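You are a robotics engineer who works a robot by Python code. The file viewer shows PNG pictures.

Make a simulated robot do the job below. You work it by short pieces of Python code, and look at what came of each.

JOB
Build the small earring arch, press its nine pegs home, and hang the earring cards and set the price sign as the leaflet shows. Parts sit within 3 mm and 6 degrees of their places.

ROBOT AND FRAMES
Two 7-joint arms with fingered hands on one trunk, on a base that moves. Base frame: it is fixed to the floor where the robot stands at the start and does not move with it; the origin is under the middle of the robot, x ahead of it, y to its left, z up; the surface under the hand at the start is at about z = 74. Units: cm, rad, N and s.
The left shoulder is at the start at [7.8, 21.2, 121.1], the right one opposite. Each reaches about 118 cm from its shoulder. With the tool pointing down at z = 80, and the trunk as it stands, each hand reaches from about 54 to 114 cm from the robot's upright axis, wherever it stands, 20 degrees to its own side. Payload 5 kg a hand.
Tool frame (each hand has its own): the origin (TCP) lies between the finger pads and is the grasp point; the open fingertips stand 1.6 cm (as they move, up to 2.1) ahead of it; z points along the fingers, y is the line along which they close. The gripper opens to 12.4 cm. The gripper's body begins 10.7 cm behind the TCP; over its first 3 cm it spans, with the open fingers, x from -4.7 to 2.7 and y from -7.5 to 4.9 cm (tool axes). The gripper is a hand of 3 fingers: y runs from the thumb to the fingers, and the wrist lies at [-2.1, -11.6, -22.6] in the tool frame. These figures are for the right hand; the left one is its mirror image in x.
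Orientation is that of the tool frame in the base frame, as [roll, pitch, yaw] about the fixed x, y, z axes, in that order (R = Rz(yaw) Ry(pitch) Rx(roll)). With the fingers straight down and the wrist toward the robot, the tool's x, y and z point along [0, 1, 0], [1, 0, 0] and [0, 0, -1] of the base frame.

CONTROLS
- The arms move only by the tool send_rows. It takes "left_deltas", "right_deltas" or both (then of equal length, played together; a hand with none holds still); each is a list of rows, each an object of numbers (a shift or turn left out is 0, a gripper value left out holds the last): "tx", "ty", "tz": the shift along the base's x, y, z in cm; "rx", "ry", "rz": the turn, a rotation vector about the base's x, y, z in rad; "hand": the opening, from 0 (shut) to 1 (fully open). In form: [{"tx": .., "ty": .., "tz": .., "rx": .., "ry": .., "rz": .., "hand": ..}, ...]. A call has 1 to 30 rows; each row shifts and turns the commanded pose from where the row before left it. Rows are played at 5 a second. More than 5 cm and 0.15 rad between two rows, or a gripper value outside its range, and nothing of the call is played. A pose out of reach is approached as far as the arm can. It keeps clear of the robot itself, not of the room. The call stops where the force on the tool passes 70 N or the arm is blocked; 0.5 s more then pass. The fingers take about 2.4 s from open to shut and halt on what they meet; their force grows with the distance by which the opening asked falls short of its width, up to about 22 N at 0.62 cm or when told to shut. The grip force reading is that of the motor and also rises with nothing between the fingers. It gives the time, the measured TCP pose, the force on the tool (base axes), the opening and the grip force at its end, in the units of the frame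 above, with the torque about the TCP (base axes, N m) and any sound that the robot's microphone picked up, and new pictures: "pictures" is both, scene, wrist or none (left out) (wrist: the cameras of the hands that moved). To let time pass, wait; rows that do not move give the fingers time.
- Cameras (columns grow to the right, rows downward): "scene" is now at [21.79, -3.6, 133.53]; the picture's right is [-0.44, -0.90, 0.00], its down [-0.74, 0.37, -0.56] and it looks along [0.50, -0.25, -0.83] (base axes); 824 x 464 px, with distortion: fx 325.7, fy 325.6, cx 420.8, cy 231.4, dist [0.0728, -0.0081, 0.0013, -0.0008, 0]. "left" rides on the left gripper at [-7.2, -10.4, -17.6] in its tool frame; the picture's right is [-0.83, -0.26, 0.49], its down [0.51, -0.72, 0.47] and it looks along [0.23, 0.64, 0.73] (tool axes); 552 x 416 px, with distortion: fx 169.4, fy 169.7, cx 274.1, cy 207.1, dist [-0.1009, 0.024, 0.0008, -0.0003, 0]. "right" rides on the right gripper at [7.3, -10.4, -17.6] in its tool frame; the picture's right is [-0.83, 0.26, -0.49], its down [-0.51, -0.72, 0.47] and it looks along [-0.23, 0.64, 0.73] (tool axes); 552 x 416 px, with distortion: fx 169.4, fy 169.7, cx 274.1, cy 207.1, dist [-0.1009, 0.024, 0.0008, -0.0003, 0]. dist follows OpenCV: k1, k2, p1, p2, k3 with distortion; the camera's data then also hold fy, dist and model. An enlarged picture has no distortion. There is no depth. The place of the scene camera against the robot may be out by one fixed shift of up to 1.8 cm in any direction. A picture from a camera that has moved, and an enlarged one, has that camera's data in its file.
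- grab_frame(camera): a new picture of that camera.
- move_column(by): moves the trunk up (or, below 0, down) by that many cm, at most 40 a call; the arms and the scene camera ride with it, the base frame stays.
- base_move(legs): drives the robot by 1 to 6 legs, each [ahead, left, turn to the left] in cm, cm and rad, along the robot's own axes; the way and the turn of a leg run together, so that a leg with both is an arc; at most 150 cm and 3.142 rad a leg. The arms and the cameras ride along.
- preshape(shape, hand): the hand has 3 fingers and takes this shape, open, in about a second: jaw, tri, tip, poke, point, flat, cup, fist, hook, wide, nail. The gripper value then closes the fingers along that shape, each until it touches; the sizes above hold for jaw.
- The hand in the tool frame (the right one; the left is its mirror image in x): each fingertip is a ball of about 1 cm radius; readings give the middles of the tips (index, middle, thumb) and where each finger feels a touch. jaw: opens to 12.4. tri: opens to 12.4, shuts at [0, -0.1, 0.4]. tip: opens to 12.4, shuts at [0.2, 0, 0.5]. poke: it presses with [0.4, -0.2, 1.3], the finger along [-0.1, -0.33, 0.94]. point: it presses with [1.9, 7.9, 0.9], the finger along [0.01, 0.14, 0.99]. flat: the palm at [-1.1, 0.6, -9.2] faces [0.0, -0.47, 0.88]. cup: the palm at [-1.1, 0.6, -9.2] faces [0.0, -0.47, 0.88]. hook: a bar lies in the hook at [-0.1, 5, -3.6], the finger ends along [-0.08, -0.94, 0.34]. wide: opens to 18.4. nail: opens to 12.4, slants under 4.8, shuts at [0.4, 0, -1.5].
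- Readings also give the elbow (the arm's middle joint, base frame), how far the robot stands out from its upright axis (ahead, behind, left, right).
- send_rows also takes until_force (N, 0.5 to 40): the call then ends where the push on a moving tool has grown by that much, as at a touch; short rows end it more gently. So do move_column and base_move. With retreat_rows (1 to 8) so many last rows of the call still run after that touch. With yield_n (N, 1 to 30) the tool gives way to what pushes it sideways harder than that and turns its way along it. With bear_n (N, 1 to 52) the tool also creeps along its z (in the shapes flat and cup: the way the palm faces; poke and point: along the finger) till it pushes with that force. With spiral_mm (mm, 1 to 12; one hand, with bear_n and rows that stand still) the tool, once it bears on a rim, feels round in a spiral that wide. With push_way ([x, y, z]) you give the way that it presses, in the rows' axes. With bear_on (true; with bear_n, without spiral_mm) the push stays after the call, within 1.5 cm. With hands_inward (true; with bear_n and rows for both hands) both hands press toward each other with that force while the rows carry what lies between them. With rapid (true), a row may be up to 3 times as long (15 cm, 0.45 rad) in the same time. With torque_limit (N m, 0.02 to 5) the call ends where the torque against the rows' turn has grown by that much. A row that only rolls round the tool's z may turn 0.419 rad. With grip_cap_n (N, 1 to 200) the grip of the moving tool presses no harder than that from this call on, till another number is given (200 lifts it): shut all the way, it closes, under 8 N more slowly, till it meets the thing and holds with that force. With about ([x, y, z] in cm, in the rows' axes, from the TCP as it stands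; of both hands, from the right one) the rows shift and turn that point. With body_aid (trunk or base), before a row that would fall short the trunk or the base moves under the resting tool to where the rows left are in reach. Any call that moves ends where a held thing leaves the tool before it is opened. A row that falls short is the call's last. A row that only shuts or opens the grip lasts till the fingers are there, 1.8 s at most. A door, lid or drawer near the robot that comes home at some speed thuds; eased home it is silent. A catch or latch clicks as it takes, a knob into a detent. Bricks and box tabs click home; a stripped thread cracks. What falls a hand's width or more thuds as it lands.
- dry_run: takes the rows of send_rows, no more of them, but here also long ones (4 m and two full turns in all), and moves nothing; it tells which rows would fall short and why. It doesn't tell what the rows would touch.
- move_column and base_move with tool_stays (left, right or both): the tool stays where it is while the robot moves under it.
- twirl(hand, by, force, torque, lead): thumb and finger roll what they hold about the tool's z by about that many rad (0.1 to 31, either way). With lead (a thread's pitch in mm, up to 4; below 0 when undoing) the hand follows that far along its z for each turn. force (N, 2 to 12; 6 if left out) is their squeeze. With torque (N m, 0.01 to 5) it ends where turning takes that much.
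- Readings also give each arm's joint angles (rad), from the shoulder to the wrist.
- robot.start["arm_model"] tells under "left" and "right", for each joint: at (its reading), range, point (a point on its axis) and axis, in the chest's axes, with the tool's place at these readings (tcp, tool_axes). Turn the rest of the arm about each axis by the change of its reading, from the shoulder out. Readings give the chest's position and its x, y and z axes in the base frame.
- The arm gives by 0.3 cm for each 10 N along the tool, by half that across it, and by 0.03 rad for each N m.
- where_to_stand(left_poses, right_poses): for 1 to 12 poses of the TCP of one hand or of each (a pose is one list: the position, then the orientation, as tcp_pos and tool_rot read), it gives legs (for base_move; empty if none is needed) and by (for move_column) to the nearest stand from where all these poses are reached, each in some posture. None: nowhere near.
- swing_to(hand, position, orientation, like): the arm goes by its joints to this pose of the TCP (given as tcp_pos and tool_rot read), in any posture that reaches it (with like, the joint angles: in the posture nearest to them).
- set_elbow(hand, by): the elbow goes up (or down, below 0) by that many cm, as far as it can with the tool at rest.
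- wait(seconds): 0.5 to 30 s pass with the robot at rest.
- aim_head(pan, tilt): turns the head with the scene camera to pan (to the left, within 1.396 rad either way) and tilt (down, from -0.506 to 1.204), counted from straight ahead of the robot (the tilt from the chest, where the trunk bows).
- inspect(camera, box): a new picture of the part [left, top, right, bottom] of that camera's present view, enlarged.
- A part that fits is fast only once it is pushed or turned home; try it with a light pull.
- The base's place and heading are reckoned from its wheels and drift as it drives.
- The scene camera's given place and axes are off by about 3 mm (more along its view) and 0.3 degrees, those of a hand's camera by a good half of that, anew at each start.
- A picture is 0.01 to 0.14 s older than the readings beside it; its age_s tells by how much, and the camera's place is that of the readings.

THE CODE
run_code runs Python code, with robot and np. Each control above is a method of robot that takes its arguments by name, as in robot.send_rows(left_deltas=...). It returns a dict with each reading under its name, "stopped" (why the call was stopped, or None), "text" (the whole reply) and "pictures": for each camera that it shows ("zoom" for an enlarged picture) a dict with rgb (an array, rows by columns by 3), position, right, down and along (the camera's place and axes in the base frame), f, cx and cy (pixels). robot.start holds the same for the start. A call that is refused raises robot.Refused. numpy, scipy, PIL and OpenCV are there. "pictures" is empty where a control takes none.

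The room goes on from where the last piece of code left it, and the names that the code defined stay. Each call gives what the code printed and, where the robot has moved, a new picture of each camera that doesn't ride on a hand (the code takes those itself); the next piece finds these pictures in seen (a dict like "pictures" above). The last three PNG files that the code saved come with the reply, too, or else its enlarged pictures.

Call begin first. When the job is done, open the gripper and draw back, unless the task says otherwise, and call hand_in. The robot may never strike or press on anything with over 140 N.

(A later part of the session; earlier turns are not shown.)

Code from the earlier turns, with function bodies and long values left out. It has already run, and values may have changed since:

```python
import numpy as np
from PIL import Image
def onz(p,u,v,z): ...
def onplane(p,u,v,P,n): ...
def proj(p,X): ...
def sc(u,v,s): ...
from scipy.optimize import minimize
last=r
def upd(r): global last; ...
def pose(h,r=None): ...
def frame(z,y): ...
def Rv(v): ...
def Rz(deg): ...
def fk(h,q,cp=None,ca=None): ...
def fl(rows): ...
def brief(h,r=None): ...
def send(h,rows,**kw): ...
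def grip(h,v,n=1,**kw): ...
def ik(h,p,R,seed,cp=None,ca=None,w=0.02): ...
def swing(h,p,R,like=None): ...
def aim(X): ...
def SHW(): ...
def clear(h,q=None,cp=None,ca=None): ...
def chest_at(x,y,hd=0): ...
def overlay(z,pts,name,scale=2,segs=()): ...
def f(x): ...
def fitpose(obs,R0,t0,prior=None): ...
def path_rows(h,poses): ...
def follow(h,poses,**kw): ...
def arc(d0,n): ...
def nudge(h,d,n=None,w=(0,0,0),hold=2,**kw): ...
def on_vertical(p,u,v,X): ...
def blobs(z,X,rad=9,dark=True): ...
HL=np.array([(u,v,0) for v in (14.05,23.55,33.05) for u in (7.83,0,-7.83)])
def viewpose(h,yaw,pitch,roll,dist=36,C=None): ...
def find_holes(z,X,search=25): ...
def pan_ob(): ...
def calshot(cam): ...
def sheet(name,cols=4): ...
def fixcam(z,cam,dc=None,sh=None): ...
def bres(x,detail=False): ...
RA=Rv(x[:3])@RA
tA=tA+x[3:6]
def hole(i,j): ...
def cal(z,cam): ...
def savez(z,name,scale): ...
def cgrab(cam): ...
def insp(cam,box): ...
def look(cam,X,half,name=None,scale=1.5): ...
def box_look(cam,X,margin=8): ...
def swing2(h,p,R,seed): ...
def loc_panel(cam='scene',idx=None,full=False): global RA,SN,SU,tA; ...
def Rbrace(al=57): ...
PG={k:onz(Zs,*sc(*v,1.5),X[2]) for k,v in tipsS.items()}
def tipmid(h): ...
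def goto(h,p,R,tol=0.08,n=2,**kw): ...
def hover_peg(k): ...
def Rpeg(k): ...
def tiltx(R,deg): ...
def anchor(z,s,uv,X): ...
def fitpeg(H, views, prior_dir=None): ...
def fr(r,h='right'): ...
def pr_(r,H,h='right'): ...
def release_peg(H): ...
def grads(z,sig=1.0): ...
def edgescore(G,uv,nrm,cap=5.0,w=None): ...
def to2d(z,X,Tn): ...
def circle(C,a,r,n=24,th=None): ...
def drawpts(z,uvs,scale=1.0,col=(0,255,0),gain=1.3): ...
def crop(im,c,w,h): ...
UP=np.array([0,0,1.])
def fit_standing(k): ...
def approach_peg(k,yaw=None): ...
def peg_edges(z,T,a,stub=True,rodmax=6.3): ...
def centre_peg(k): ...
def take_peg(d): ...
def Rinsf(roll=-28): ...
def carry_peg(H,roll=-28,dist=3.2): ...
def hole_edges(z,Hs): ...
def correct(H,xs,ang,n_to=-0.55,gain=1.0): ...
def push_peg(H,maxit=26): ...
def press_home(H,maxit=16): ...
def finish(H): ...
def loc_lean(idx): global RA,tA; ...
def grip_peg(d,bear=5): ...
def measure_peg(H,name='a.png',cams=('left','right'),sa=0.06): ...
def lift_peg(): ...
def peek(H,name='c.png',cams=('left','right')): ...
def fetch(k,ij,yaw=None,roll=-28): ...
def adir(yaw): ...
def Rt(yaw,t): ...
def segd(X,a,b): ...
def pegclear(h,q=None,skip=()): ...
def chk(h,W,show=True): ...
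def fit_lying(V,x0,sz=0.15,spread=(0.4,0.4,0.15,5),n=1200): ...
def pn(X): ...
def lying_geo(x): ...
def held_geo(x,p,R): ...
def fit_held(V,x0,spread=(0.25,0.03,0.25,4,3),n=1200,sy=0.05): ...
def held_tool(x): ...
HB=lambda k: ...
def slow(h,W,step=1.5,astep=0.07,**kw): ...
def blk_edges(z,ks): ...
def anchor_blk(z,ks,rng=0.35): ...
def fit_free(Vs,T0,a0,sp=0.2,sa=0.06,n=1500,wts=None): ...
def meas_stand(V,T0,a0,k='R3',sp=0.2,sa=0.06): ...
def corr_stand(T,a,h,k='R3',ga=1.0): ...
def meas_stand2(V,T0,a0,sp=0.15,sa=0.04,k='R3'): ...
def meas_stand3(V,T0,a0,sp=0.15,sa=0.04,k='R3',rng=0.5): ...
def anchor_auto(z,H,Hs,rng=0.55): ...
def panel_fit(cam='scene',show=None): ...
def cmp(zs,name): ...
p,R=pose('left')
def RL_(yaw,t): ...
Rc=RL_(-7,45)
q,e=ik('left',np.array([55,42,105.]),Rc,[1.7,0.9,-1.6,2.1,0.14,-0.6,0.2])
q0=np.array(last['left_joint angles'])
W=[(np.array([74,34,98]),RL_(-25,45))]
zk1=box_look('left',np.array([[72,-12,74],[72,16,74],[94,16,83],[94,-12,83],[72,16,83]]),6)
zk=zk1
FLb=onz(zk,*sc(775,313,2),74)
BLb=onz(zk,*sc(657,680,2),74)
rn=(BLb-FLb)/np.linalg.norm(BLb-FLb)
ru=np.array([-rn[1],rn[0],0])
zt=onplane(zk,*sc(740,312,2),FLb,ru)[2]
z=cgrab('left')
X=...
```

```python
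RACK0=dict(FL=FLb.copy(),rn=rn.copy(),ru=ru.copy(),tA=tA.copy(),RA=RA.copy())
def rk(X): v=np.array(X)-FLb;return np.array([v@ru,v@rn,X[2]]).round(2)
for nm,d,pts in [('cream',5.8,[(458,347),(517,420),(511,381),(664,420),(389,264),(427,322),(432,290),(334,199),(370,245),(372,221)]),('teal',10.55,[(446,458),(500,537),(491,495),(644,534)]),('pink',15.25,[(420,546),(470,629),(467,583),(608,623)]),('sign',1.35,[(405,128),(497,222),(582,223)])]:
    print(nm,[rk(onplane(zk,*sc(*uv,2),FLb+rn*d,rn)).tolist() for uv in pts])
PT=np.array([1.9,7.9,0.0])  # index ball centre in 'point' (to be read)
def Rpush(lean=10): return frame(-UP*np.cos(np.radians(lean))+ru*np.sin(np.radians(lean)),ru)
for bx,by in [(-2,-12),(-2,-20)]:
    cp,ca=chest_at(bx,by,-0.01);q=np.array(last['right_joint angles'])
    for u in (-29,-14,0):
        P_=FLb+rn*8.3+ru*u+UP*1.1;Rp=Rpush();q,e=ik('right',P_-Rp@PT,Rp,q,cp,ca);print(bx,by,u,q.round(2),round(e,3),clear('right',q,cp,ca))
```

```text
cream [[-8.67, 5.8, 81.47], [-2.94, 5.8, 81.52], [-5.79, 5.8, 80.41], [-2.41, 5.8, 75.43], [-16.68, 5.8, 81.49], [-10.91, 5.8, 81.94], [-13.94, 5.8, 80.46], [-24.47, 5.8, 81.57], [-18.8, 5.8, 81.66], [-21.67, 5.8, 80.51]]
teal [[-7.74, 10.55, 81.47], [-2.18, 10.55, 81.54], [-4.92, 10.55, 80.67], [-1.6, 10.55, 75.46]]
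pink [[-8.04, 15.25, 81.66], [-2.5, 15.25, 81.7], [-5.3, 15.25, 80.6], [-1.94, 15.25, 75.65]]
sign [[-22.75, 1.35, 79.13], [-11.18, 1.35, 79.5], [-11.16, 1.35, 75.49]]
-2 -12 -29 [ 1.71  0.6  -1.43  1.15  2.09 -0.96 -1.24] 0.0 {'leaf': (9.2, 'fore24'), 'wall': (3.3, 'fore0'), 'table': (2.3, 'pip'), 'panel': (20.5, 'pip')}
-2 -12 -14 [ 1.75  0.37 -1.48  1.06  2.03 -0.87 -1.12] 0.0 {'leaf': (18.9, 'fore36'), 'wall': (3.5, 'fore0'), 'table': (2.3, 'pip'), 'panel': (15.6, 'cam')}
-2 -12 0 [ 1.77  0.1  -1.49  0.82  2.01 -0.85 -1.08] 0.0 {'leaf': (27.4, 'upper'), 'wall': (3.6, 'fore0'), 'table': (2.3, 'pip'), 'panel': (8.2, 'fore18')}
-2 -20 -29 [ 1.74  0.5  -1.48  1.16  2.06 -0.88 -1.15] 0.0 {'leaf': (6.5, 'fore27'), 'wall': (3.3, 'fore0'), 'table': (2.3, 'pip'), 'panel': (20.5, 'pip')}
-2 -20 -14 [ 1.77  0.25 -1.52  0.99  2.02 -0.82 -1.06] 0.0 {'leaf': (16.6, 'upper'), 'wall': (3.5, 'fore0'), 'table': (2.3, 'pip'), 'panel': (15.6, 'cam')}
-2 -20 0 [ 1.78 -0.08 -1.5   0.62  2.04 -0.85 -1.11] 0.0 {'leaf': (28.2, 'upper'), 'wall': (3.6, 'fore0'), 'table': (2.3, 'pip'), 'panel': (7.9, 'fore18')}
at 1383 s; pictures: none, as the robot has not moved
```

```python
cp,ca=chest_at(-2,-12,-0.01);print(clear('right',None,cp,ca))
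p,R=pose('right');W=[(np.array([48,-14,104]),R)];chk('right',W);slow('right',W,4,0.12)
cp,ca=chest_at(-2,-12,-0.01);print(clear('right',None,cp,ca))
for s in (0.33,0.66):
    cp,ca=chest_at(-19.5+17.5*s,5.5-17.5*s,-0.01);print(clear('right',None,cp,ca),)
```

```text
{'leaf': (20.0, 'thumb'), 'wall': (26.4, 'pip'), 'table': (27.3, 'pip'), 'panel': (26.3, 'pip')}
[ 2.08  1.3  -1.57  2.33  0.96 -0.52 -0.31] 0.0 {'pegs': (10.2, 'pip', 8)}
R p[ 47.88 -13.83 103.98] rot[2.904 0.855 2.826] F[0.6, -0.1, 0.5] M[0.02, 0.02, -0.04] op2.19 gf0.0 q[ 2.11  1.3  -1.6   2.33  0.94 -0.5  -0.3 ]
{'leaf': (29.0, 'fore15'), 'wall': (27.4, 'pip'), 'table': (31.2, 'pip'), 'panel': (16.3, 'pip')}
{'leaf': (42.7, 'fore15'), 'wall': (40.5, 'pip'), 'table': (31.2, 'pip'), 'panel': (10.6, 'pip')}
{'leaf': (35.8, 'fore15'), 'wall': (34.1, 'pip'), 'table': (31.2, 'pip'), 'panel': (11.4, 'pip')}
at 1385 s; pictures: scene
```

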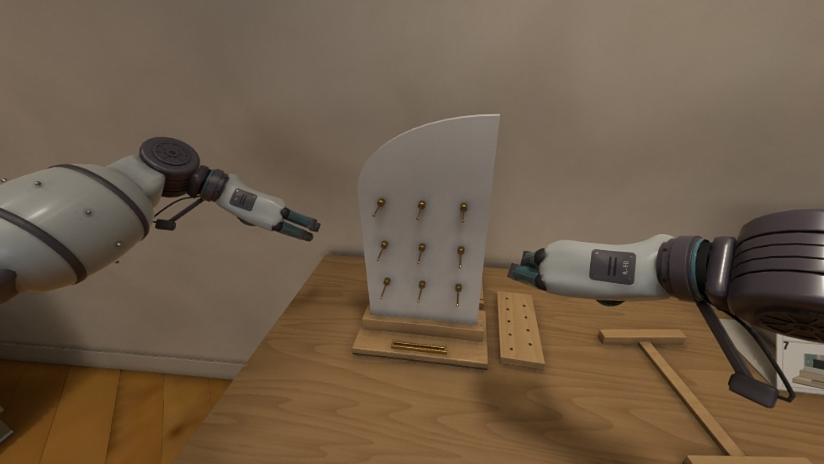

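```python
r=upd(robot.base_move(legs=[[0,-7,0],[17.6,-10.3,0]],tool_stays='left'));print(r['stopped'],r['robot x, y, heading']);brief('left');brief('right')
r=upd(robot.preshape(shape='point',hand='right'));print(r['right_fingertips'],r['right_opening'])
z=aim([72,0,85]);z=cgrab('scene');overlay(z,[HB(k) for k in PG]+[hole(i,j)-RA[:,2]*6.06 for i in range(3) for j in range(3)]+[FLb-ru*25.6+UP*1.5,FLb-ru*25.6+UP*1.5+rn*16.7],'a.png',1.5)
```

```text
None [-1.58, -12.12, -0.021]
L p[74.55 34.   97.85] rot[ 3.136 -0.786 -0.439] F[-0.3, -0.4, 0.3] M[0.02, -0.01, 0.02] op4.26 gf0.0 q[ 1.48  1.27 -0.85  1.48  2.28 -1.26 -2.24]
R p[ 65.58 -31.78 104.09] rot[2.899 0.857 2.819] F[0.1, -0.1, 0.3] M[0.0, -0.03, 0.0] op2.19 gf0.0 q[ 2.11  1.3  -1.6   2.33  0.95 -0.51 -0.3 ]
[[1.93, 7.84, -0.07], [-1.31, -0.91, -6.3], [2.41, 4.07, -3.31]] 11.92
at 1394 s; pictures: scene, a.png
```

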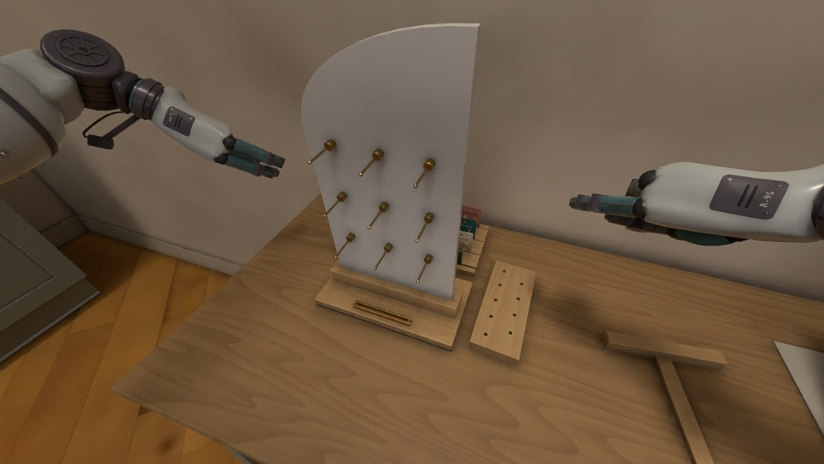

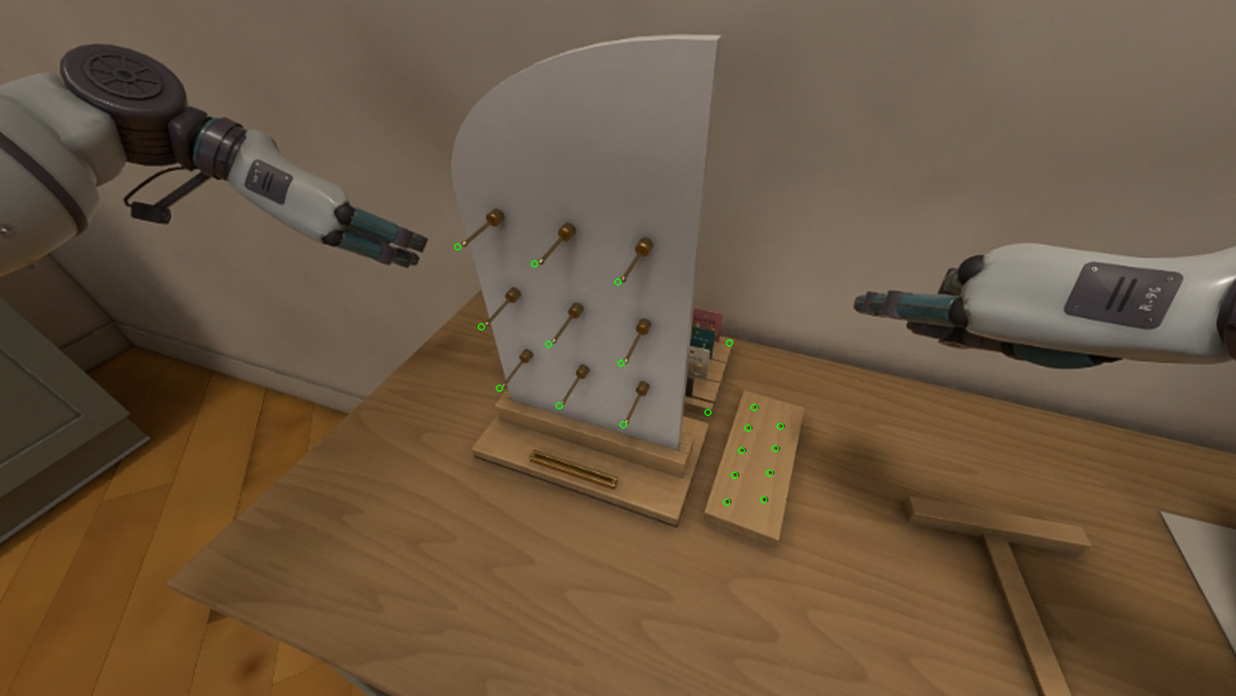

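```python
PT=np.array([1.93,7.84,-0.07])
def rackframe(x):
    Q=Rz(x[2]);c=RACK0['FL']-RACK0['ru']*12.8+RACK0['rn']*8.35+RACK0['ru']*x[0]+RACK0['rn']*x[1]
    u,n=Q@RACK0['ru'],Q@RACK0['rn'];return c+u*12.8-n*8.35,u,n
def rack_edges(z,x):
    F,u,n=rackframe(x);X=[];Tn=[]
    def seg(a,b,k): X.append(a+np.linspace(0.03,0.97,k)[:,None]*(b-a));Tn.append(np.tile((b-a)/np.linalg.norm(b-a),(k,1)))
    h=UP*1.5
    seg(F+h,F+n*16.7+h,30);seg(F,F+n*16.7,30);seg(F+h,F-u*20+h,25);seg(F,F-u*20,20);seg(F+n*16.7,F+n*16.7+h,6);seg(F,F+h,6)
    seg(F+n*1.15+h,F+n*1.15+h-u*10,12);seg(F+n*1.55+h,F+n*1.55+h-u*10,12)
    return to2d(z,np.vstack(X),np.vstack(Tn))
def fit_rack(x0,cam='left',name='a.png',spread=(0.5,0.4,1.5)):
    F,u,n=rackframe(x0);z=box_look(cam,np.array([F,F+n*16.7,F+n*16.7-u*25.6,F-u*25.6,F+n*16.7+UP*8,F+n*6-u*22+UP*8]),10);G=[grads(z,1.2),grads(z,3)]
    f=lambda x,k:-edgescore(G[k],*rack_edges(z,x),cap=2.0 if k==0 else 1.0)
    rng=np.random.default_rng(0);c=[np.array(x0)+rng.normal(0,1,3)*spread for i in range(900)];c.sort(key=lambda x:f(x,1)+f(x,0));res=[]
    for y0 in c[:6]:
        s=minimize(f,y0,args=(0,),method='Nelder-Mead',options=dict(initial_simplex=np.vstack([y0,y0+np.diag([.08,.08,.3])]),xatol=0.005,maxfev=150));res.append(s)
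    b=min(res,key=lambda s:s.fun);print('rack',b.x.round(2),round(-b.fun,2));Image.fromarray(drawpts(z,[rack_edges(z,b.x)[0]],1.5)).save(name);return b.x,z
xr,zk=fit_rack([0,0,0]);xr0=xr.copy()
Rp=Rv(-ru*np.radians(-5))@Rpush(10);print(Rp[:,2],Rp[:,1])
Pp=FLb+rn*8.3-ru*27.8+UP*1.1
W=[(np.array([78,-32,92])-0*Rp@PT,Rp),(Pp+[0,-1.5,6]-Rp@PT,Rp),(Pp-Rp@PT,Rp)];chk('right',W)
print(robot.dry_run(right_deltas=fl(path_rows('right',W)))['text'])
```

```text
rack [-0.37  0.36 -0.39] 0.65
[-0.066  0.182 -0.981] [0.126 0.977 0.173]
[ 1.97  0.83 -1.5   1.37  2.24 -1.14 -1.09] 0.0 {'leaf': (8.9, 'fore15'), 'wall': (4.8, 'fore0')}
[ 1.84  0.6  -1.53  1.15  2.22 -1.03 -1.19] 0.0 {'leaf': (8.2, 'fore18'), 'wall': (1.5, 'fore0'), 'table': (8.1, 'pip')}
[ 1.77  0.55 -1.53  1.07  2.22 -0.99 -1.25] 0.0 {'leaf': (9.7, 'fore24'), 'wall': (1.5, 'fore0'), 'table': (2.1, 'pip')}
every row is in reach
right fingertips at the last pose, as now bent (base frame): [[81.4, -13.8, 75.0], [84.1, -23.9, 79.9], [80.7, -18.3, 77.4]]
at 1394 s; pictures: scene, a.png
```

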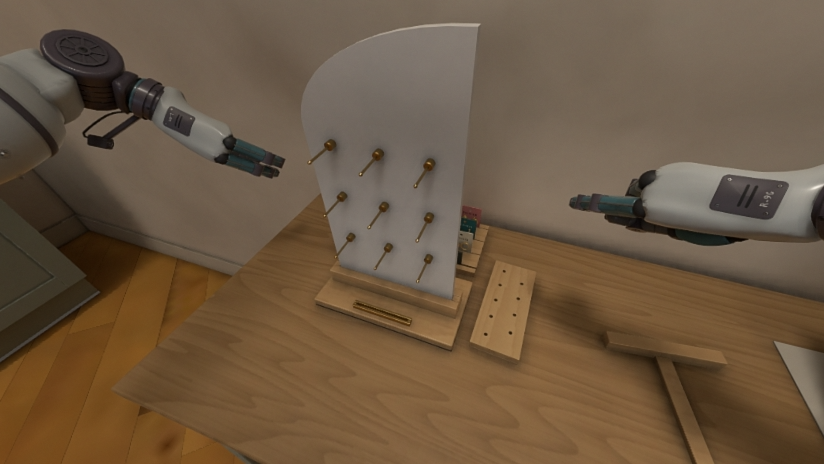

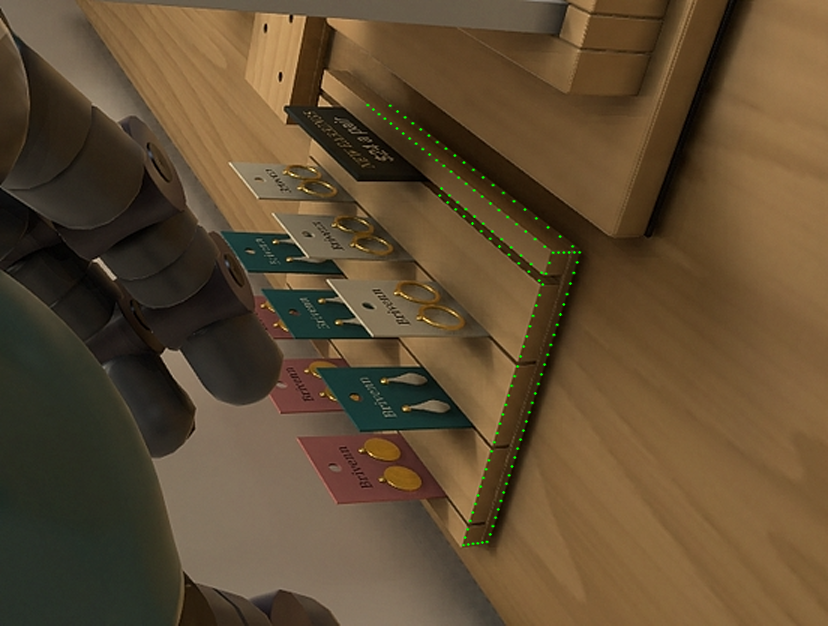

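```python
Rp=Rv(ru*np.radians(-4))@Rpush(10);print(Rp[:,2])
F_,u_,n_=rackframe(xr);Pp=F_+n_*8.3-u_*27.6+UP*1.12
W=[(np.array([78,-30,92]),Rp),(Pp+[0,-1.0,6]-Rp@PT,Rp),(Pp+[0,0,1]-Rp@PT,Rp)];chk('right',W)
slow('right',W[:2],3,0.12);goto('right',*W[2],step=1.0,until_force=4);goto('right',Pp-Rp@PT,Rp,step=0.4,until_force=3);brief('right')
log=[]
for i in range(9):
    r=nudge('right',ru*0.3,n=1,hold=2);F=r.get('right_mean force',r['right_wrist_force']);log.append((round(float((np.array(r['right_tcp_pos'])+Rp@PT-F_)@ru),2),F))
    if np.linalg.norm(F)>9: break
print(log);brief('right');xr,zk=fit_rack(xr+[1,0,0])
```

```text
[ 0.088  0.165 -0.982]
[ 1.97  0.86 -1.51  1.5   2.15 -0.98 -1.1 ] 0.0 {'leaf': (10.5, 'fore15'), 'wall': (8.2, 'fore0')}
[ 1.84  0.65 -1.53  1.27  2.14 -0.89 -1.21] 0.0 {'leaf': (9.2, 'fore21'), 'wall': (4.2, 'fore0'), 'table': (8.4, 'pip')}
[ 1.78  0.61 -1.53  1.21  2.14 -0.85 -1.26] 0.0 {'leaf': (9.7, 'fore24'), 'wall': (4.2, 'fore0'), 'table': (3.4, 'pip')}
R p[ 82.91 -22.71  79.83] rot[2.967 0.068 3.031] F[-0.8, -1.0, 0.7] M[-0.01, -0.01, 0.02] op11.92 gf0.0 q[ 1.89  0.65 -1.62  1.26  2.22 -0.85 -1.24]
R p[ 82.99 -21.68  73.89] rot[2.963 0.078 3.021] F[0.4, 0.0, 0.0] M[0.03, 0.01, 0.0] op11.92 gf0.1 q[ 1.81  0.61 -1.61  1.2   2.2  -0.8  -1.3 ]
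[(-27.21, [0.05, 0.03, -0.14]), (-26.89, [-0.34, 0.45, 0.0]), (-26.64, [-0.16, -1.73, 0.76]), (-26.42, [-0.08, -3.61, 0.17]), (-26.11, [-0.3, -3.84, 0.12]), (-25.72, [0.15, -3.18, -0.9]), (-25.3, [-0.76, -3.71, 0.42]), (-25.12, [-0.55, -4.02, 0.5]), (-24.77, [-0.49, -2.52, -0.28])]
R p[ 83.25 -19.02  73.86] rot[2.968 0.077 3.024] F[-0.6, -2.8, 1.1] M[0.08, 0.05, 0.05] op0.01 gf0.0 q[ 1.82  0.57 -1.63  1.2   2.2  -0.78 -1.27] right_touch:[[1.42, 8.74, 0.77], None, None]
rack [ 1.72  0.28 -0.64] 0.69
at 1411 s; pictures: scene, a.png
```

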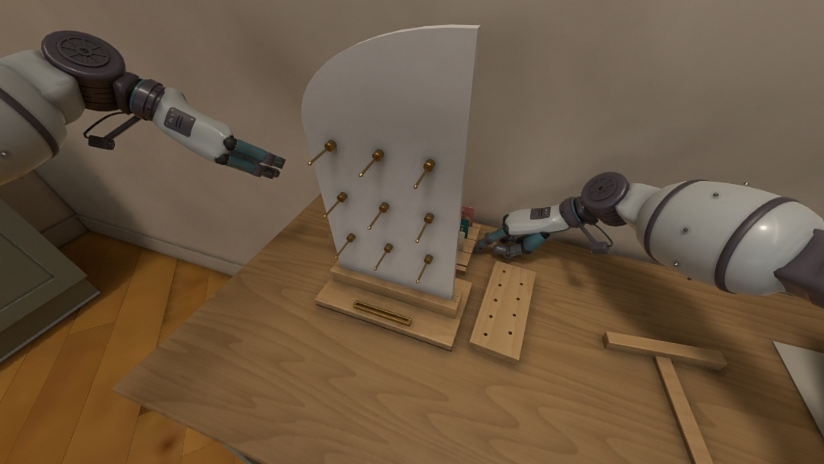

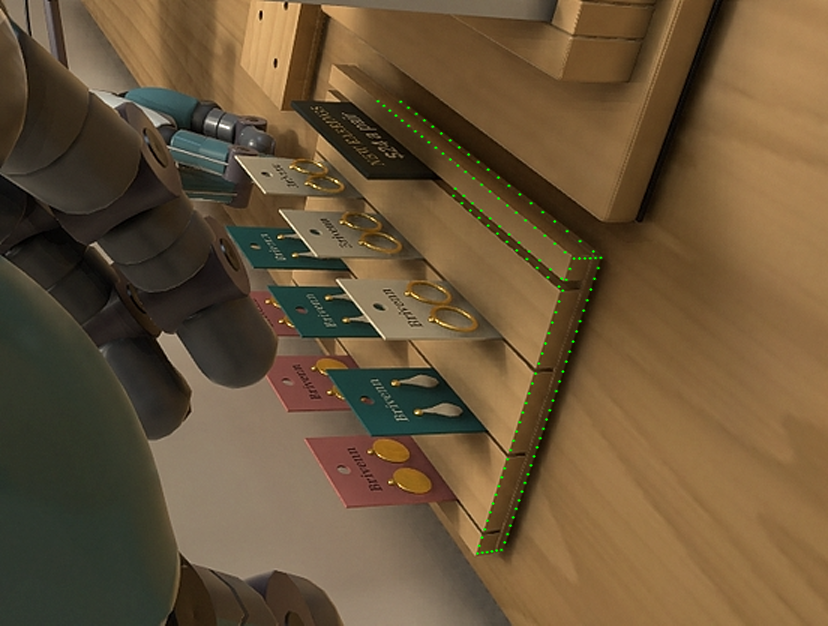

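```python
p,R=pose('right');chk('right',[(p+ru*8,R),(p+ru*16,R),(p+ru*23.5,R)])
for i in range(4):
    des=xr0[2]+np.clip(1.5*(xr[1]-xr0[1]),-1.5,1.5);dl=np.clip(np.radians(des-xr[2])*18*0.8,-0.5,0.5)
    r=nudge('right',ru*3.5+rn*dl,n=8,hold=1,until_force=8);print(r['right_wrist_force'],r['stopped'],round(dl,2))
    xr,zk=fit_rack(xr+[3.5,0,0],spread=(0.3,0.3,1.2))
    if r['stopped'] or abs(xr[2])>4: break
brief('right')
```

```text
[ 1.84  0.44 -1.66  1.14  2.17 -0.74 -1.2 ] 0.0 {'wall': (4.6, 'fore0'), 'table': (2.5, 'pip')}
[ 1.85  0.3  -1.68  1.05  2.16 -0.71 -1.14] 0.0 {'wall': (4.7, 'fore0'), 'table': (2.5, 'pip')}
[ 1.84  0.16 -1.68  0.92  2.16 -0.7  -1.12] 0.0 {'wall': (4.7, 'fore0'), 'table': (2.5, 'pip'), 'panel': (9.3, 'fore15'), 'pegs': (11.4, 'cam', 2)}
[0.6, -3.4, -0.8] None 0.03
rack [5.17 0.23 0.  ] 0.7
[0.4, -2.7, 0.1] None -0.15
rack [8.45 0.12 0.16] 0.71
[-0.5, -3.3, 0.3] None -0.23
rack [12.11 -0.08 -0.22] 0.73
[0.0, -3.2, -0.2] None -0.21
rack [15.74 -0.25 -0.73] 0.73
R p[84.18 -5.04 73.64] rot[2.971 0.078 3.025] F[0.0, -3.2, -0.2] M[-0.02, 0.04, -0.01] op0.0 gf0.1 q[ 1.85  0.35 -1.68  1.11  2.14 -0.7  -1.13] right_touch:[[1.38, 8.82, 0.61], None, None]
at 1429 s; pictures: scene, a.png
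```

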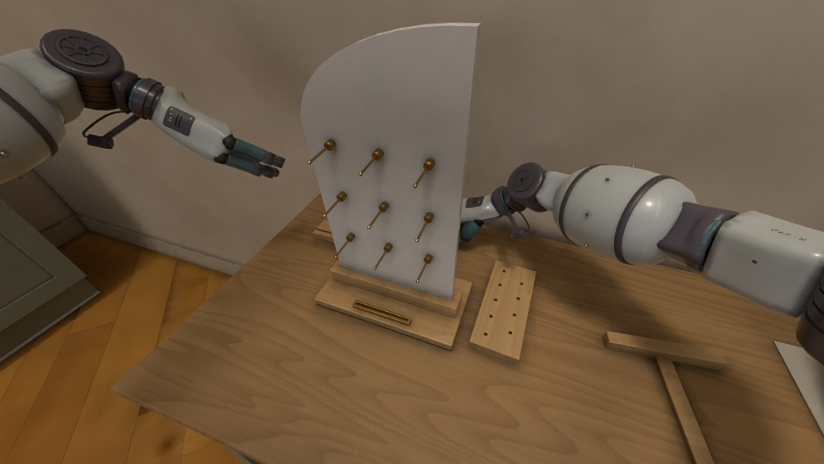

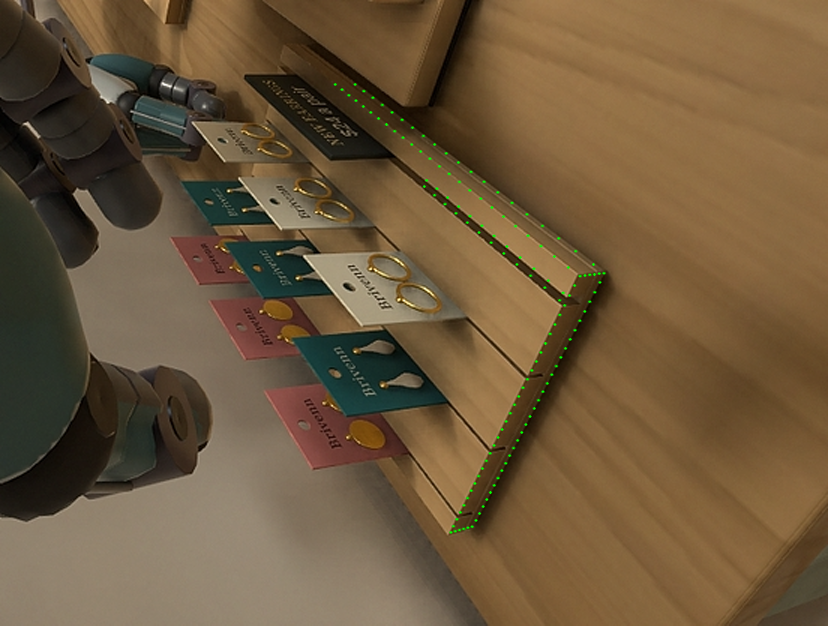

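```python
for i in range(3):
    des=xr0[2];dl=np.clip(np.radians(des-xr[2])*18*0.8,-0.5,0.5);s=(25.2-xr[0])/(3-i)
    r=nudge('right',ru*s+rn*dl,n=8,hold=1,until_force=8);print(r['right_wrist_force'],r['stopped'],round(dl,2),clear('right')['panel'])
    xr,zk=fit_rack(xr+[s,0,0],spread=(0.3,0.3,1.2))
    if r['stopped'] or abs(xr[2])>4: break
p,R=pose('right')
W=[(p-ru*2+UP*0.8,R),(p-ru*6+UP*5,R),(p-ru*27+UP*9-rn*1,R),(np.array([76,-30,94]),R)];chk('right',W);slow('right',W,3,0.1)
```

```text
[0.2, -3.7, 0.1] None 0.09 (10.9, 'cam')
rack [18.94 -0.29 -0.44] 0.73
[-0.7, -3.3, 0.2] None 0.01 (10.4, 'cam')
rack [21.98 -0.33  0.16] 0.71
[0.2, -3.7, -0.3] None -0.14 (9.2, 'fore15')
rack [25.05 -0.46  0.26] 0.74
[ 1.86  0.22 -1.69  1.01  2.13 -0.69 -1.08] 0.0 {'wall': (5.5, 'fore0'), 'table': (2.5, 'pip'), 'panel': (9.6, 'fore15'), 'pegs': (10.9, 'cam', 2)}
[ 1.92  0.32 -1.69  1.13  2.13 -0.7  -1.04] 0.0 {'wall': (5.4, 'fore0'), 'table': (4.0, 'pip'), 'panel': (10.1, 'cam'), 'pegs': (11.7, 'cam', 2)}
[ 1.94  0.69 -1.65  1.37  2.19 -0.82 -1.16] 0.0 {'leaf': (10.8, 'fore21'), 'wall': (5.6, 'fore0'), 'table': (8.2, 'pip')}
[ 2.07  0.9  -1.63  1.58  2.2  -0.93 -1.08] 0.0 {'leaf': (10.7, 'fore21'), 'wall': (7.0, 'fore0')}
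R p[ 75.96 -29.7   94.25] rot[2.969 0.078 3.023] F[-0.5, 0.5, -0.2] M[-0.02, 0.01, 0.0] op11.89 gf0.1 q[ 2.07  0.9  -1.62  1.58  2.2  -0.92 -1.08]
at 1450 s; pictures: scene, a.png
```

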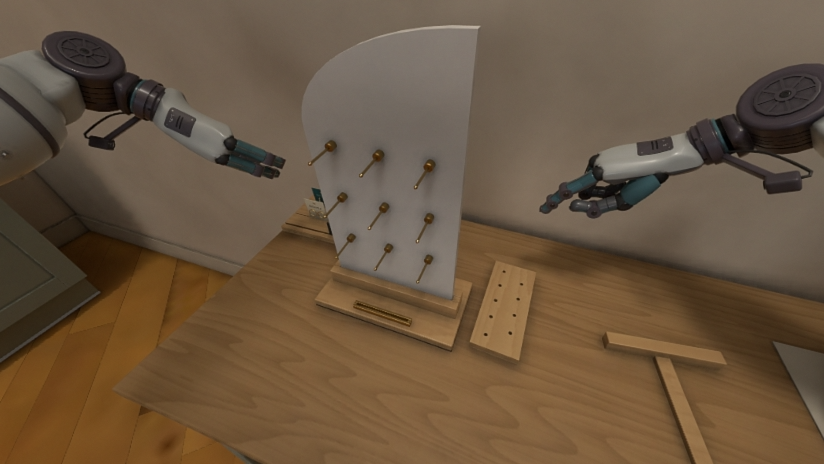

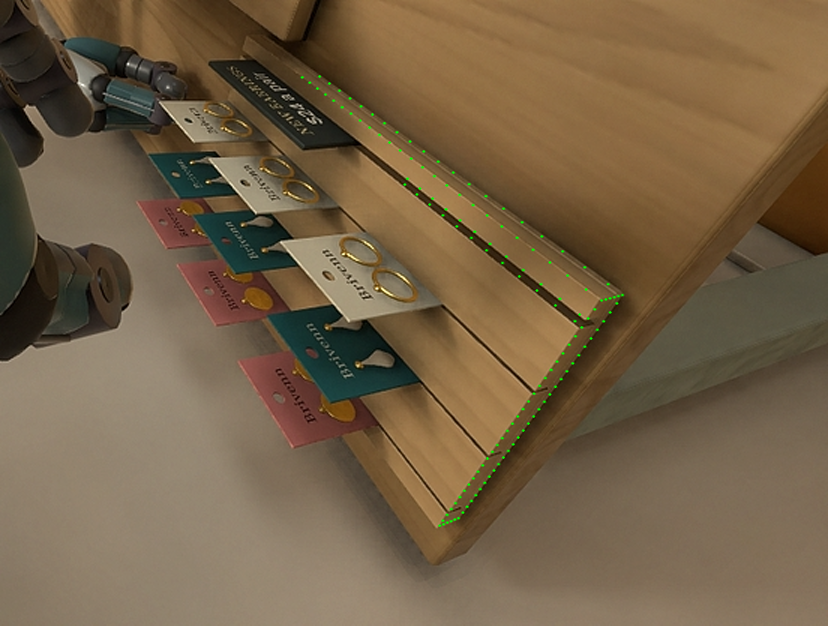

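```python
r=upd(robot.preshape(shape='fist',hand='right'))
Rview=Rt(-97,-20)
W=[(np.array([62,-30,92]),Rview),(tA+RA@[-27,11,-4],Rview)];chk('right',W);slow('right',W,3,0.1)
r=upd(robot.base_move(legs=[[-9.3,18,0]],tool_stays='both'));print(r['stopped'],r['robot x, y, heading']);brief('left');brief('right')
r=upd(robot.preshape(shape='tip',hand='left'));TIPS={}
for v in (1.0,0.85,0.75,0.65,0.55,0.45):
    r=send('left',[{'hand':v},{},{}]);TIPS[v]=np.array(r['left_fingertips']);print(v,r['left_opening'],r['left_fingertips'])
z=aim([72,14,85]);z=cgrab('scene');F_,u_,n_=rackframe(xr)
overlay(z,[HB(k) for k in PG]+[hole(i,j)-RA[:,2]*6.06 for i in range(3) for j in range(3)]+[F_+UP*1.5,F_+UP*1.5+n_*16.7],'a.png',1.5)
z=cgrab('right');savez(z,'b.png',2)
```

```text
[ 1.93  1.14 -1.58  2.35  0.69 -1.17  1.76] 0.0 {}
[ 1.83  0.96 -1.63  2.45  0.49 -1.37  1.98] 0.0 {}
R p[ 56.26 -20.86  87.34] rot[ 3.09  -0.365  1.316] F[-1.2, 0.7, 0.5] M[-0.04, 0.04, -0.01] op0.01 gf0.0 q[ 2.02  0.94 -1.83  2.45  0.5  -1.32  2.09]
None [-10.54, 6.51, -0.023]
L p[74.55 34.04 97.7 ] rot[ 3.14  -0.785 -0.442] F[-0.3, 0.8, 0.0] M[0.02, 0.01, 0.0] op4.26 gf0.0 q[ 1.62  0.98 -0.93  1.48  2.04 -1.13 -1.98]
R p[ 56.24 -20.64  87.35] rot[ 3.093 -0.36   1.312] F[0.0, 0.3, 0.1] M[-0.03, 0.01, 0.01] op0.01 gf0.0 q[ 2.08  1.26 -1.84  2.21  0.68 -0.88  1.67]
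1.0 11.22 [[-0.01, 7.08, 0.3], [1.27, -0.36, -5.64], [-0.05, -7.21, 0.16]]
0.85 10.38 [[0.02, 6.2, 0.5], [1.36, -0.4, -5.67], [0.0, -6.35, 0.44]]
0.75 9.42 [[-0.05, 5.63, 0.44], [1.32, -0.42, -5.56], [-0.02, -5.68, 0.42]]
0.65 8.23 [[0.0, 5.0, 0.56], [1.27, -0.42, -5.68], [-0.08, -5.14, 0.39]]
0.55 6.83 [[0.01, 4.4, 0.52], [1.27, -0.42, -5.68], [-0.06, -4.52, 0.41]]
0.45 5.7 [[-0.05, 3.72, 0.56], [1.23, -0.42, -5.6], [-0.03, -3.88, 0.45]]
at 1473 s; pictures: scene, a.png, b.png
```

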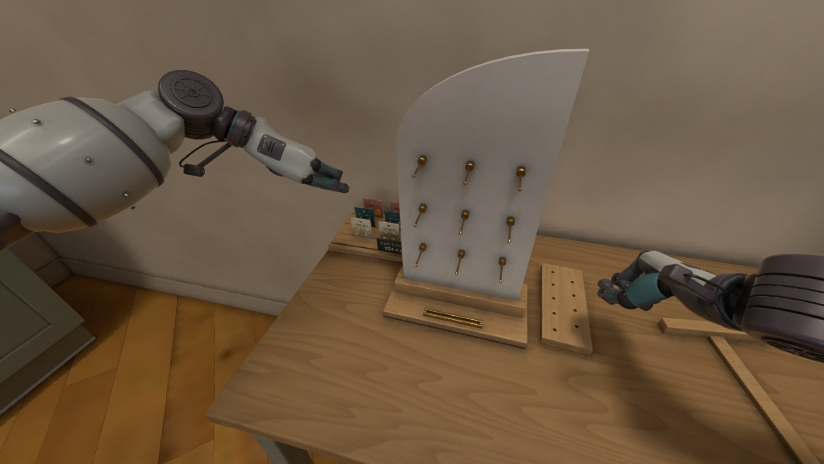

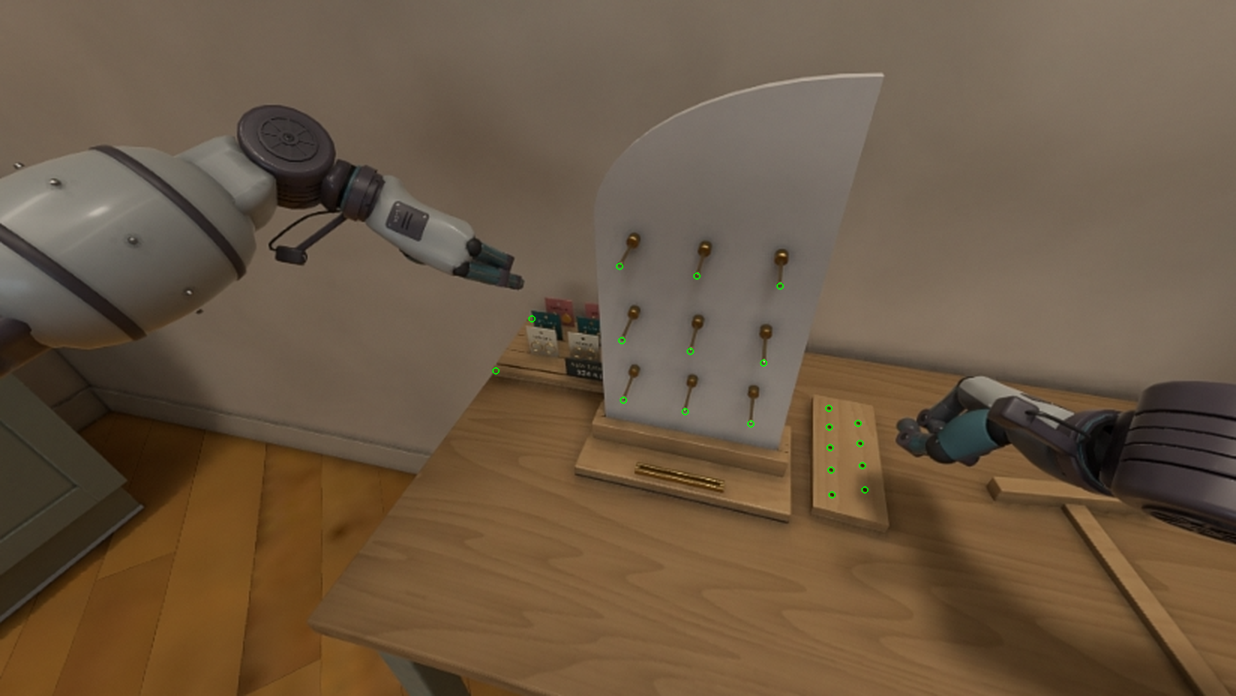

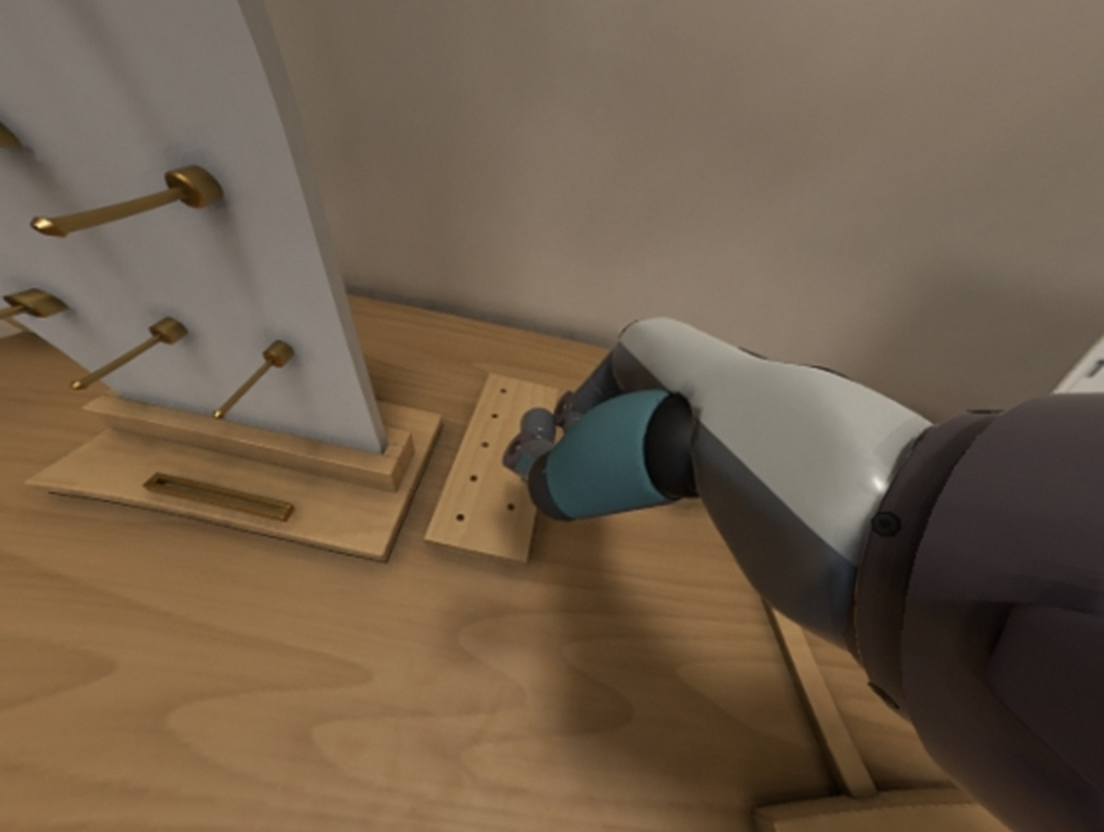

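```python
Rview=Rt(-86,-50);CAMR=np.array([7.3,-10.4,-17.6]);CAML=np.array([-7.2,-10.4,-17.6])
def view_row(i,dv=11,n=-11,u=-30):
    c=tA+RA@[u,HL[3*i][1]+dv,n];return c-Rview@CAMR,Rview
W=[(pose('right')[0]+[0,-2,1],Rt(-90,-35)),view_row(0)];chk('right',W);slow('right',W,3,0.1)
z=cgrab('right');savez(z,'a.png',1.5)
F_,u_,n_=rackframe(xr);ryaw=np.degrees(np.arctan2(n_[1],n_[0]));print(ryaw)
CARD0={('cream',0):(-5.8,5.8),('cream',1):(-13.85,5.8),('cream',2):(-21.65,5.8),('teal',0):(-4.95,10.55),('teal',1):(-13,10.55),('teal',2):(-21,10.55),('pink',0):(-5.3,15.25),('pink',1):(-13,15.25),('pink',2):(-21,15.25)}
def card_guess(k): u,n=CARD0[k];return F_+u_*u+n_*n+UP*6.55
Rc=RL_(ryaw,45);C=card_guess(('cream',0));grip('left',0.75,2)
W=[(C+u_*1.8-n_*5+UP*9,Rc)];chk('left',W+[(C+u_*1.8,Rc)]);slow('left',W,3,0.1);nudge('left',[0,0,0],n=1,hold=1)
za=look('left',C-u_*3-UP*2,62,'b.png',2)
zf=look('right',pose('left')[0],30,'c.png',1.2) if False else None
```

```text
[ 2.09  1.37 -1.87  2.11  1.   -0.48  1.38] 0.0 {}
[ 1.97  1.21 -1.9   1.96  1.06 -0.17  1.44] 0.0 {'table': (9.8, 'pip'), 'panel': (9.2, 'pip')}
R p[ 59.07 -15.38  83.92] rot[-3.079 -0.875  1.436] F[0.7, 0.0, -0.9] M[0.01, 0.03, -0.01] op0.01 gf0.1 q[ 1.94  1.22 -1.88  1.96  1.07 -0.17  1.43]
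-6.218032673837009
[ 1.55  0.97 -1.01  1.49  1.81 -0.8  -1.72] 0.0 {'panel': (11.2, 'pip')}
[ 1.5   0.81 -1.    1.24  1.86 -0.79 -1.92] 0.0 {'table': (7.2, 'pip')}
L p[78.95 35.57 89.54] rot[ 3.134 -0.785 -0.105] F[0.0, 0.2, 0.4] M[-0.02, -0.02, 0.0] op9.21 gf0.0 q[ 1.53  0.96 -0.97  1.49  1.81 -0.82 -1.72]
at 1478 s; pictures: scene, a.png, b.png
```

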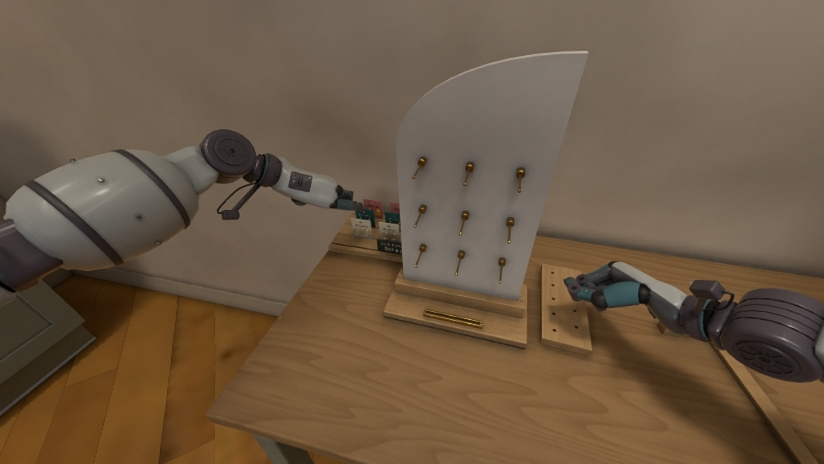

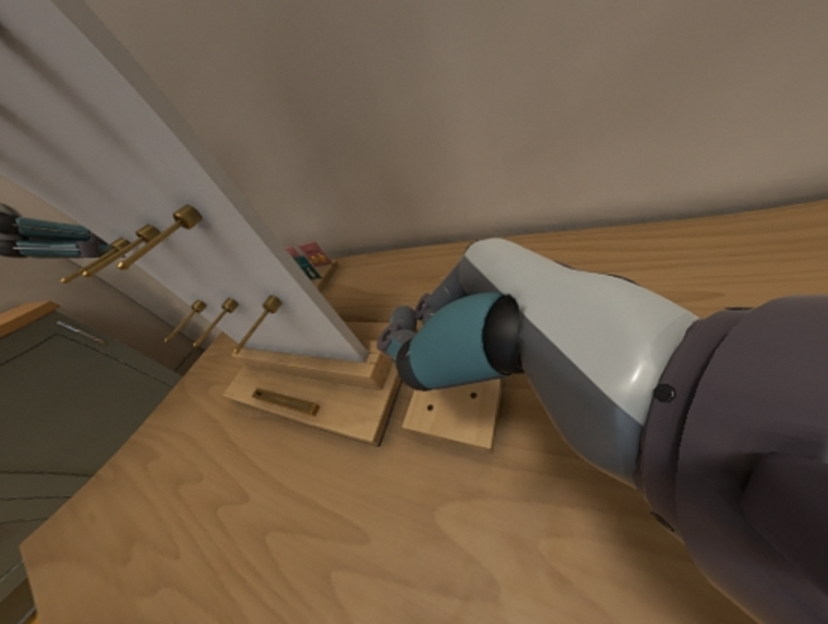

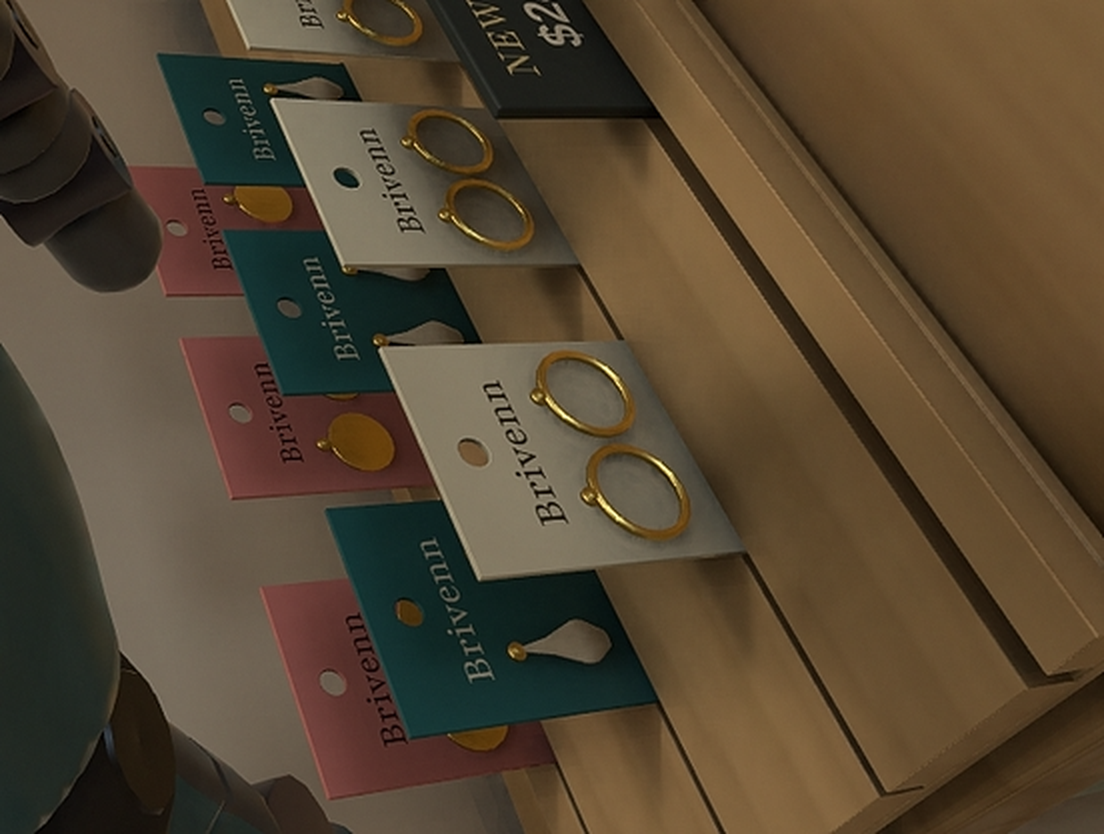

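```python
CS=dict(w=5.6,top=1.05,h=7.1,r=0.36,t=0.14)
def card_R(x):  # yaw, lean(back +), roll ; columns: left, up, into
    return Rz(x[3])@Rv([0,np.radians(x[4]),0])@Rv([np.radians(x[5]),0,0])@np.array([[0,0,1],[1,0,0],[0,1,0.]])
def card_edges(z,C,Q,vis=5.8,cs=None,hole=True):
    cs=cs or CS;v=Q.T@(z['position']-C);X=[];Tn=[];t=cs['t']/2;w=cs['w']/2;fr_=-t if v[2]<0 else t
    def seg(a,b,k):
        a=np.array(a,float);b=np.array(b,float);X.append(a+np.linspace(0.03,0.97,k)[:,None]*(b-a));Tn.append(np.tile((b-a)/np.linalg.norm(b-a),(k,1)))
    lo=cs['top']-vis
    seg([-w,cs['top'],-fr_ if v[1]>cs['top'] else fr_],[w,cs['top'],-fr_ if v[1]>cs['top'] else fr_],24)
    for s in (-1,1): d=-fr_ if v[0]*s>w else fr_;seg([s*w,cs['top'],d],[s*w,lo,d],20)
    if vis>=cs['h']-0.01: seg([-w,lo,fr_],[w,lo,fr_],14)
    if hole:
        th=np.linspace(0,2*np.pi,20,endpoint=False);X.append(np.stack([cs['r']*np.cos(th),cs['r']*np.sin(th),0*th+fr_],1));Tn.append(np.stack([-np.sin(th),np.cos(th),0*th],1))
    return to2d(z,np.vstack(X)@Q.T+C,np.vstack(Tn)@Q.T)
def nm(f,x0,st,maxfev=300):
    return minimize(f,x0,method='Nelder-Mead',options=dict(initial_simplex=np.vstack([x0,x0+np.diag(st)]),xatol=0.003,fatol=1e-4,maxfev=maxfev))
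VV=[za]
for d in (u_*-7-n_*5+UP*9,u_*1.8+UP*4.5):
    slow('left',[(C+d,Rc)],3,0.1);nudge('left',[0,0,0],n=1,hold=1);VV.append(look('left',C-UP*2,50))
GG=[(v,grads(v,1.0),grads(v,3.0)) for v in VV]
def f(x,k=1):
    cs=dict(CS)
    if len(x)>6: cs.update(w=x[6],top=x[7],r=x[8])
    return -sum(edgescore(g[k],*card_edges(g[0],x[:3],card_R(x),cs=cs),cap=4.0 if k==1 else 2.0) for g in GG)
rng=np.random.default_rng(0);x0=np.r_[C,ryaw,0,0];c=[x0+rng.normal(0,1,6)*[.3,.3,.12,1,2.5,0.3] for i in range(1200)];c.sort(key=lambda x:f(x,2));res=[]
for y in c[:5]:
    y=nm(lambda x:f(x,2),y,[.1,.1,.1,1,1,1]).x;res.append(nm(f,np.r_[y,5.6,1.05,0.36],[.05,.05,.05,.5,.5,.5,.05,.03,.02],900))
b=min(res,key=lambda s:s.fun);print(b.x.round(2),b.fun,(b.x[:3]-C).round(2));cs=dict(CS);cs.update(w=b.x[6],top=b.x[7],r=b.x[8])
Image.fromarray(np.hstack([crop(drawpts(v,[card_edges(v,b.x[:3],card_R(b.x),cs=cs)[0]],1.3),proj(v,[C-UP*2])[0]*1.3,420,480) for v in VV])).save('a.png');savez(VV[-1],'b.png',1.6)
```

```text
L p[78.37 27.   89.58] rot[-3.136 -0.784 -0.113] F[0.5, -1.1, 1.3] M[0.0, 0.03, -0.01] op9.22 gf0.1 q[ 1.55  0.89 -1.02  1.59  1.61 -0.77 -1.5 ]
L p[84.  34.9 85.3] rot[ 3.14  -0.788 -0.107] F[0.1, 0.0, -0.5] M[0.04, 0.02, 0.01] op9.22 gf0.0 q[ 1.51  0.83 -0.93  1.3   1.78 -0.84 -1.84]
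[ 84.17  32.82  80.62  -6.53 -10.44   1.05   5.55   0.99   0.36] -0.8887693825806524 [ 0.34 -0.45  0.07]
at 1482 s; pictures: scene, a.png, b.png
```

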